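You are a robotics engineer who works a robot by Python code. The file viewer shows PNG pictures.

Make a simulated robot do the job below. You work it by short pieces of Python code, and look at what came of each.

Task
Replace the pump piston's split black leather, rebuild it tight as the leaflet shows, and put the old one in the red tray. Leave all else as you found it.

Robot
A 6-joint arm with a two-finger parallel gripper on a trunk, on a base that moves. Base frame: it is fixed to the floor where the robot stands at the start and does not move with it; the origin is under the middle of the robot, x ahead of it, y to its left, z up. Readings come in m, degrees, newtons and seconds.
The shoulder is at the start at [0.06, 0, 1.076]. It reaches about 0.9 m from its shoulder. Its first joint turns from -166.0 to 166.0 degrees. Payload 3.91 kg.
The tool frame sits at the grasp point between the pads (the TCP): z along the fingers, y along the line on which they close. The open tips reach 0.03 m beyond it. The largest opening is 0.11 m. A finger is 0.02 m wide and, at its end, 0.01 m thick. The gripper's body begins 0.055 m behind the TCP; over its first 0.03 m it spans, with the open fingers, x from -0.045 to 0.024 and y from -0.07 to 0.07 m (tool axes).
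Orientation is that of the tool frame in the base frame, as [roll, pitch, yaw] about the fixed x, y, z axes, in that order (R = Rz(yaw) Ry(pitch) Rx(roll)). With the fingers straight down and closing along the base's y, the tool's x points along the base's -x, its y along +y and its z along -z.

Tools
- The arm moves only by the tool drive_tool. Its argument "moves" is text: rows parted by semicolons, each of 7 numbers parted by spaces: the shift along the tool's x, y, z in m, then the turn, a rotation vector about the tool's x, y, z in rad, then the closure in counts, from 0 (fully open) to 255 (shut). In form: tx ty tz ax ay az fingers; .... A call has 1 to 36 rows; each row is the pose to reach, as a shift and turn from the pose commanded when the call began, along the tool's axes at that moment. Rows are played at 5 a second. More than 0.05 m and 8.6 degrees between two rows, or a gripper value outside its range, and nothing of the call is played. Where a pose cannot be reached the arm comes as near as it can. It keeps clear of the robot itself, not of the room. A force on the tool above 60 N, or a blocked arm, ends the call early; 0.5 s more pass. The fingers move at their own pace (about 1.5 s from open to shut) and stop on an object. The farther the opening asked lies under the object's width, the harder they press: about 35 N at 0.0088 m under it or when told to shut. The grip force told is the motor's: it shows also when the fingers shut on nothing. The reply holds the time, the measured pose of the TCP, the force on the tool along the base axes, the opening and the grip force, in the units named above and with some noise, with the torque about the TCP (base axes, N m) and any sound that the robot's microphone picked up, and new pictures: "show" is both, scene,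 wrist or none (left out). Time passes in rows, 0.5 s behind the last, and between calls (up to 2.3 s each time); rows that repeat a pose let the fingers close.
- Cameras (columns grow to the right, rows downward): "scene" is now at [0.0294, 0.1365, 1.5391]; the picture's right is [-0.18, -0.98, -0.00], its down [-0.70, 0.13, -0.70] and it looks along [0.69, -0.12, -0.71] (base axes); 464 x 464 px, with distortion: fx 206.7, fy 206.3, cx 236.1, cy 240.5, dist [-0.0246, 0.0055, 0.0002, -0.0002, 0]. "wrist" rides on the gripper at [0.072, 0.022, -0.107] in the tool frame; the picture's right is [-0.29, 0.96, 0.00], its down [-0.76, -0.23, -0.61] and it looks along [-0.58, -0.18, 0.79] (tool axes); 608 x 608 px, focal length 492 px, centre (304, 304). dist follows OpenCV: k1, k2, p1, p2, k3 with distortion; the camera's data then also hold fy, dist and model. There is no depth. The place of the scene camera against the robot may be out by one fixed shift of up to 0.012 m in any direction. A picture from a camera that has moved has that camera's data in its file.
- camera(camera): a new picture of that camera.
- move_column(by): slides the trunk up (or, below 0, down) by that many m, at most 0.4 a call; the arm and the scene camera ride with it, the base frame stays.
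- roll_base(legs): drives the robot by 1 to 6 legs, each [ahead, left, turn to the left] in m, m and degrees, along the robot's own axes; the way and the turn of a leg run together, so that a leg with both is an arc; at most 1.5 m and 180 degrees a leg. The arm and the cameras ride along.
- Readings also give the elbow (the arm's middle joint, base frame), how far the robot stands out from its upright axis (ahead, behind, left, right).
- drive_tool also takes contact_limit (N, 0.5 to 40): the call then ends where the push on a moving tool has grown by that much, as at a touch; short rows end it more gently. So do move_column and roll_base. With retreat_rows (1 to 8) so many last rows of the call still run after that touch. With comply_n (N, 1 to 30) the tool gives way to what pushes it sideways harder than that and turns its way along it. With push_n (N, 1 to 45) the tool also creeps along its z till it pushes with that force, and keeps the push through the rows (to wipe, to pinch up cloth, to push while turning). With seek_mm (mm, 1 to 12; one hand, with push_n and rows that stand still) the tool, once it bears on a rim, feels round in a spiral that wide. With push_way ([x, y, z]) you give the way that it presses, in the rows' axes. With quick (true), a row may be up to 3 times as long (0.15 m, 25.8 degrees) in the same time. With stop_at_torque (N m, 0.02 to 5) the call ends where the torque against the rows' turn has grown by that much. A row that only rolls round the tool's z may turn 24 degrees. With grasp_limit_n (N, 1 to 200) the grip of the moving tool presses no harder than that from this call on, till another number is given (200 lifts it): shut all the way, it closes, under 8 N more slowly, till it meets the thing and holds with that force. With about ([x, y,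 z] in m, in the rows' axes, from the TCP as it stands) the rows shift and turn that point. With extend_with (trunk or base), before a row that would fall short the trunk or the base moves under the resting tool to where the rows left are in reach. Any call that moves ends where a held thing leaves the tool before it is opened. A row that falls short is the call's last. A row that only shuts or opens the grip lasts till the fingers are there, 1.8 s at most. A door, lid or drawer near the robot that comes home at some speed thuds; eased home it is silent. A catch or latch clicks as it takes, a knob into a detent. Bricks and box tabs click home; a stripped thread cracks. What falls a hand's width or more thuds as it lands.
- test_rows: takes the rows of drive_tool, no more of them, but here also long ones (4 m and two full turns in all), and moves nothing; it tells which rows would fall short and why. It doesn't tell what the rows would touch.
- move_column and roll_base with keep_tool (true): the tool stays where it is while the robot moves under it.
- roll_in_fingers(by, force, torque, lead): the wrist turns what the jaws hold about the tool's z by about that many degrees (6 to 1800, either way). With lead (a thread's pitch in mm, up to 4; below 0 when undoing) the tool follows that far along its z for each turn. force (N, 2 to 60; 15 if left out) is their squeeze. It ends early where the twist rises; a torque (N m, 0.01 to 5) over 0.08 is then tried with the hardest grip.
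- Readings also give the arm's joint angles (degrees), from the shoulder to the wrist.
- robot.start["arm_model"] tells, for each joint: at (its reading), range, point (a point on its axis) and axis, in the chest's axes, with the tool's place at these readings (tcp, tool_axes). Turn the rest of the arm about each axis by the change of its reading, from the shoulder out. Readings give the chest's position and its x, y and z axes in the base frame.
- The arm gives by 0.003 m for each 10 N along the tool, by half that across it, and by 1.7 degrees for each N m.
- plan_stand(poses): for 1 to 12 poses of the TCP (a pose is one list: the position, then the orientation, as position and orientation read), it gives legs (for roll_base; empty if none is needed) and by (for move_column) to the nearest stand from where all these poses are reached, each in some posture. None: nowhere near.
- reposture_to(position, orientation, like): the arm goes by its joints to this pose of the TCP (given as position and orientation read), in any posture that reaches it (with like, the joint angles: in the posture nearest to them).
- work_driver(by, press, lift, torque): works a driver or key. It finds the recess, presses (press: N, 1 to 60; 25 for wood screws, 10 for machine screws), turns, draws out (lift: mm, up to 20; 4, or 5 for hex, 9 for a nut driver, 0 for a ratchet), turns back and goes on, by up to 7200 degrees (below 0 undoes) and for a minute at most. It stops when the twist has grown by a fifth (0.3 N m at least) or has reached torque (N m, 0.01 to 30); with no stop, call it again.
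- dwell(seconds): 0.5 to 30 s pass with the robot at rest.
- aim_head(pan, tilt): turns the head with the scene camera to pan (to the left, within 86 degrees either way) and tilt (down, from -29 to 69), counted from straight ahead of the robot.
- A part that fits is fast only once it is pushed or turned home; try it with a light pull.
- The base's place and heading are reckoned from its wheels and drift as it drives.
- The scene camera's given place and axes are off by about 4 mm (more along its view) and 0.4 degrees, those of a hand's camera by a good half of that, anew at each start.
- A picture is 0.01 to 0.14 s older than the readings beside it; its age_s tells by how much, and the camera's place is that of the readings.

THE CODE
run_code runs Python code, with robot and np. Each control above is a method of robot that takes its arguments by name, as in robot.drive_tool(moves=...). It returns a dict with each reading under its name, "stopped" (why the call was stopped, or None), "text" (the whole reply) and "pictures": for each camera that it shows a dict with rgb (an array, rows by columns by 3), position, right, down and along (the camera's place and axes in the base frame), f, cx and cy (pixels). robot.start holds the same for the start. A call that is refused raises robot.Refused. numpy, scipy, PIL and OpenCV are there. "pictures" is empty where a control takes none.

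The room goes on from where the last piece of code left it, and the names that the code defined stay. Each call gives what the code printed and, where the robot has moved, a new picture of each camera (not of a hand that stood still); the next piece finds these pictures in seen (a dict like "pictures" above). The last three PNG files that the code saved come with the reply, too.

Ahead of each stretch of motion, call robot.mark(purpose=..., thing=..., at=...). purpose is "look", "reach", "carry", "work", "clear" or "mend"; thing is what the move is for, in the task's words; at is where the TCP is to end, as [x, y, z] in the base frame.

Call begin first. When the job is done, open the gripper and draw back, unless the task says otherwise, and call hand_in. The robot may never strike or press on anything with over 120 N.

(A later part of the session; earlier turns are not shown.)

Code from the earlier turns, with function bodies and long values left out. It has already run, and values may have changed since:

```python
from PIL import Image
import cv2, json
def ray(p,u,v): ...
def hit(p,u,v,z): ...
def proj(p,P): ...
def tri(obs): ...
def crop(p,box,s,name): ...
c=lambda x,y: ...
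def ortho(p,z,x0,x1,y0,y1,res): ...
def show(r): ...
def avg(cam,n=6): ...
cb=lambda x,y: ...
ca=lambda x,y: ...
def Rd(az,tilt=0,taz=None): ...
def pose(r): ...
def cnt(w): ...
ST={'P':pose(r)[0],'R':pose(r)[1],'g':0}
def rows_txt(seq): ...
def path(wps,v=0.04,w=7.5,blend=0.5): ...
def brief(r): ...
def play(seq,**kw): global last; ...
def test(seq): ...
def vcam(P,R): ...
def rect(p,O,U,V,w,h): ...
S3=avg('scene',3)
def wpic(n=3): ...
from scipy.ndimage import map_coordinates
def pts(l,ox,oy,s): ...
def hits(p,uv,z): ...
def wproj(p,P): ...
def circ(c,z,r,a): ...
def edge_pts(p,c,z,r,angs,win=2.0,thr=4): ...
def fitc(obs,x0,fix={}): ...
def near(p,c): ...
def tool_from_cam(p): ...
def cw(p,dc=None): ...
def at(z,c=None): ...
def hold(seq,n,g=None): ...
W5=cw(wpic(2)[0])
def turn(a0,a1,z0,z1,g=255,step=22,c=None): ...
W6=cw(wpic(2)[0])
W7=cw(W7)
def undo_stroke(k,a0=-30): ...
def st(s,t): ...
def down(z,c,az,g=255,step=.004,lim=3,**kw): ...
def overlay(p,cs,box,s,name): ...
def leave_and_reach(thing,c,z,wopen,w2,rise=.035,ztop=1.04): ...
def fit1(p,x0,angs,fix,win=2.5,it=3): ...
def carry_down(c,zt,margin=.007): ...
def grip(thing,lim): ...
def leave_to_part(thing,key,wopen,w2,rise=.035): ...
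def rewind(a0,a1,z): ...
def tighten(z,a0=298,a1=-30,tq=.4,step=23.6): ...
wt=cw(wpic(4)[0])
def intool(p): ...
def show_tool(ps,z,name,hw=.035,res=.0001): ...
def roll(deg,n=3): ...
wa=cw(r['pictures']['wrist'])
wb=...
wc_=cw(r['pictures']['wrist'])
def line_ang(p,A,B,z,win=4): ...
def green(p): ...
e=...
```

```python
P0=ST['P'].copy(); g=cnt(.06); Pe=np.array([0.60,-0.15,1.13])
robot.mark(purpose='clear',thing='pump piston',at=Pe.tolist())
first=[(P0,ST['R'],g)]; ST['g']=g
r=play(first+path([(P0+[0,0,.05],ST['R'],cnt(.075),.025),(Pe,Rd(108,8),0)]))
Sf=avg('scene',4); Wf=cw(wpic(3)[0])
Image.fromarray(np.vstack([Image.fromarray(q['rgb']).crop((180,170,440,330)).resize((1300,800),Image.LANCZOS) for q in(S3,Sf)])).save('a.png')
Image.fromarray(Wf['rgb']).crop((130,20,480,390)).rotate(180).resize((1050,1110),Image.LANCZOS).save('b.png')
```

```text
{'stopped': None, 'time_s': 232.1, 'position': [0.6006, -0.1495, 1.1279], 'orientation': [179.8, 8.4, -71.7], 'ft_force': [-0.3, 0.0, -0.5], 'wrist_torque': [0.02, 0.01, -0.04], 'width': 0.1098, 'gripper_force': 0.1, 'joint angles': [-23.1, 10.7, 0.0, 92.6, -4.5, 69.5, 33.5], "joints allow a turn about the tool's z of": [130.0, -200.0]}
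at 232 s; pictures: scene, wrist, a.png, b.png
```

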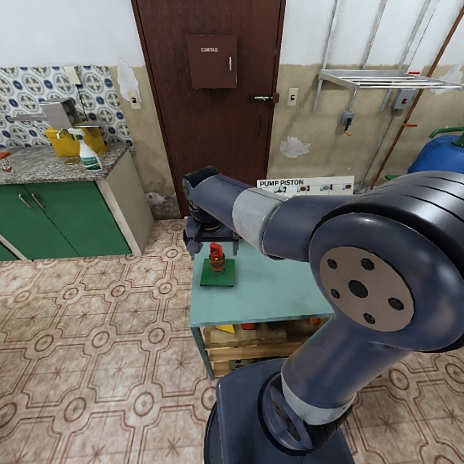

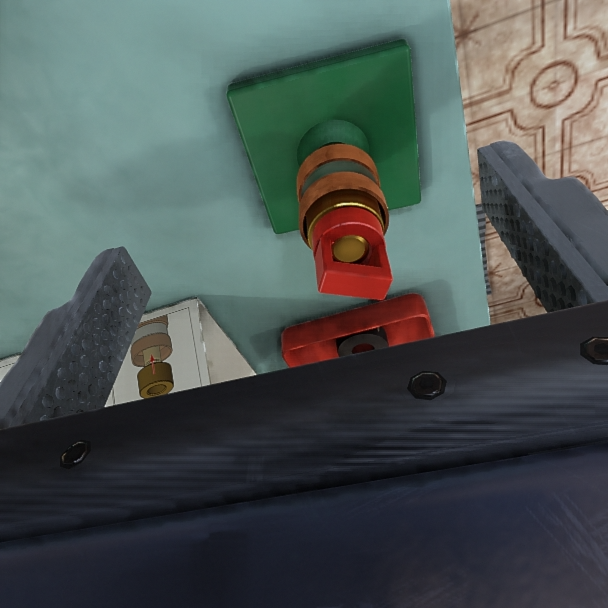

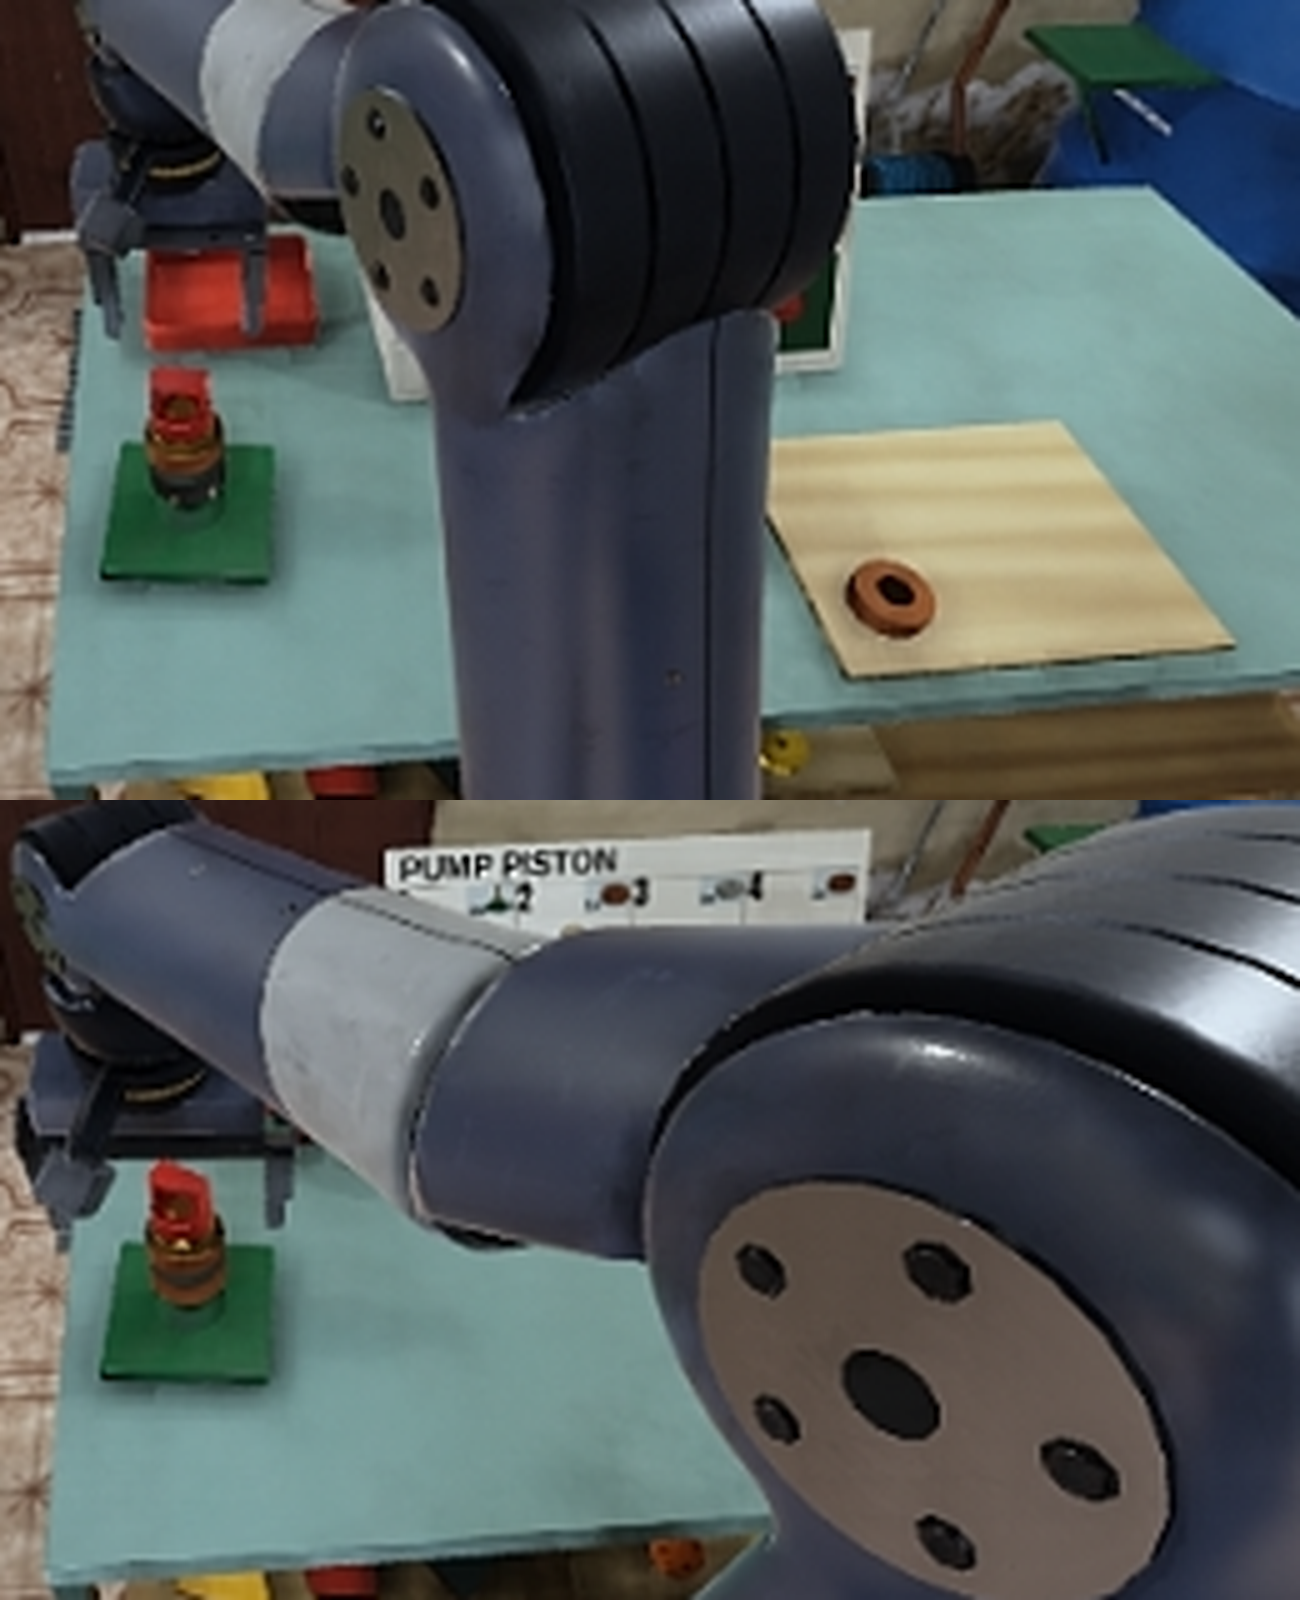

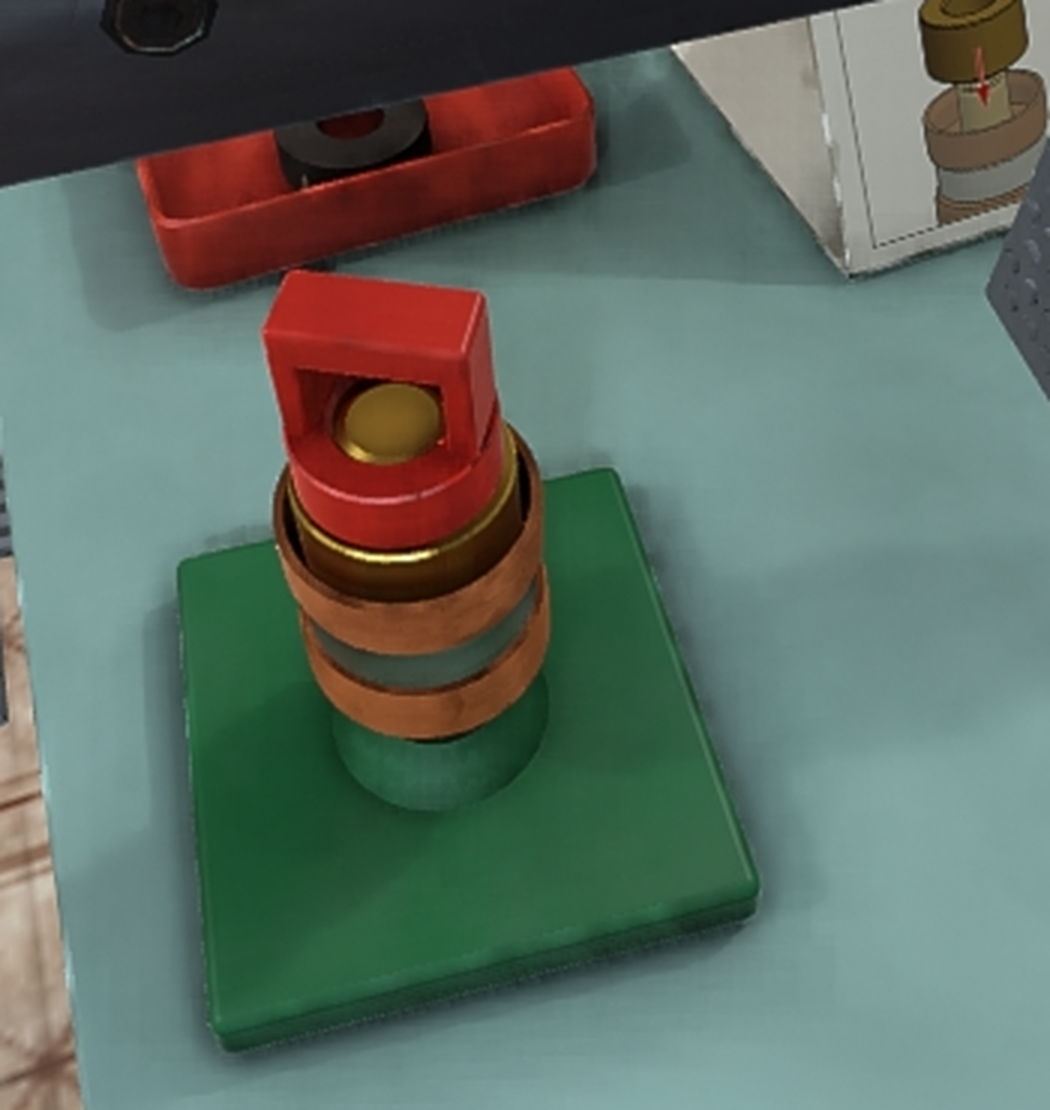

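Request:
hand_in()

```text
Handed in.
```

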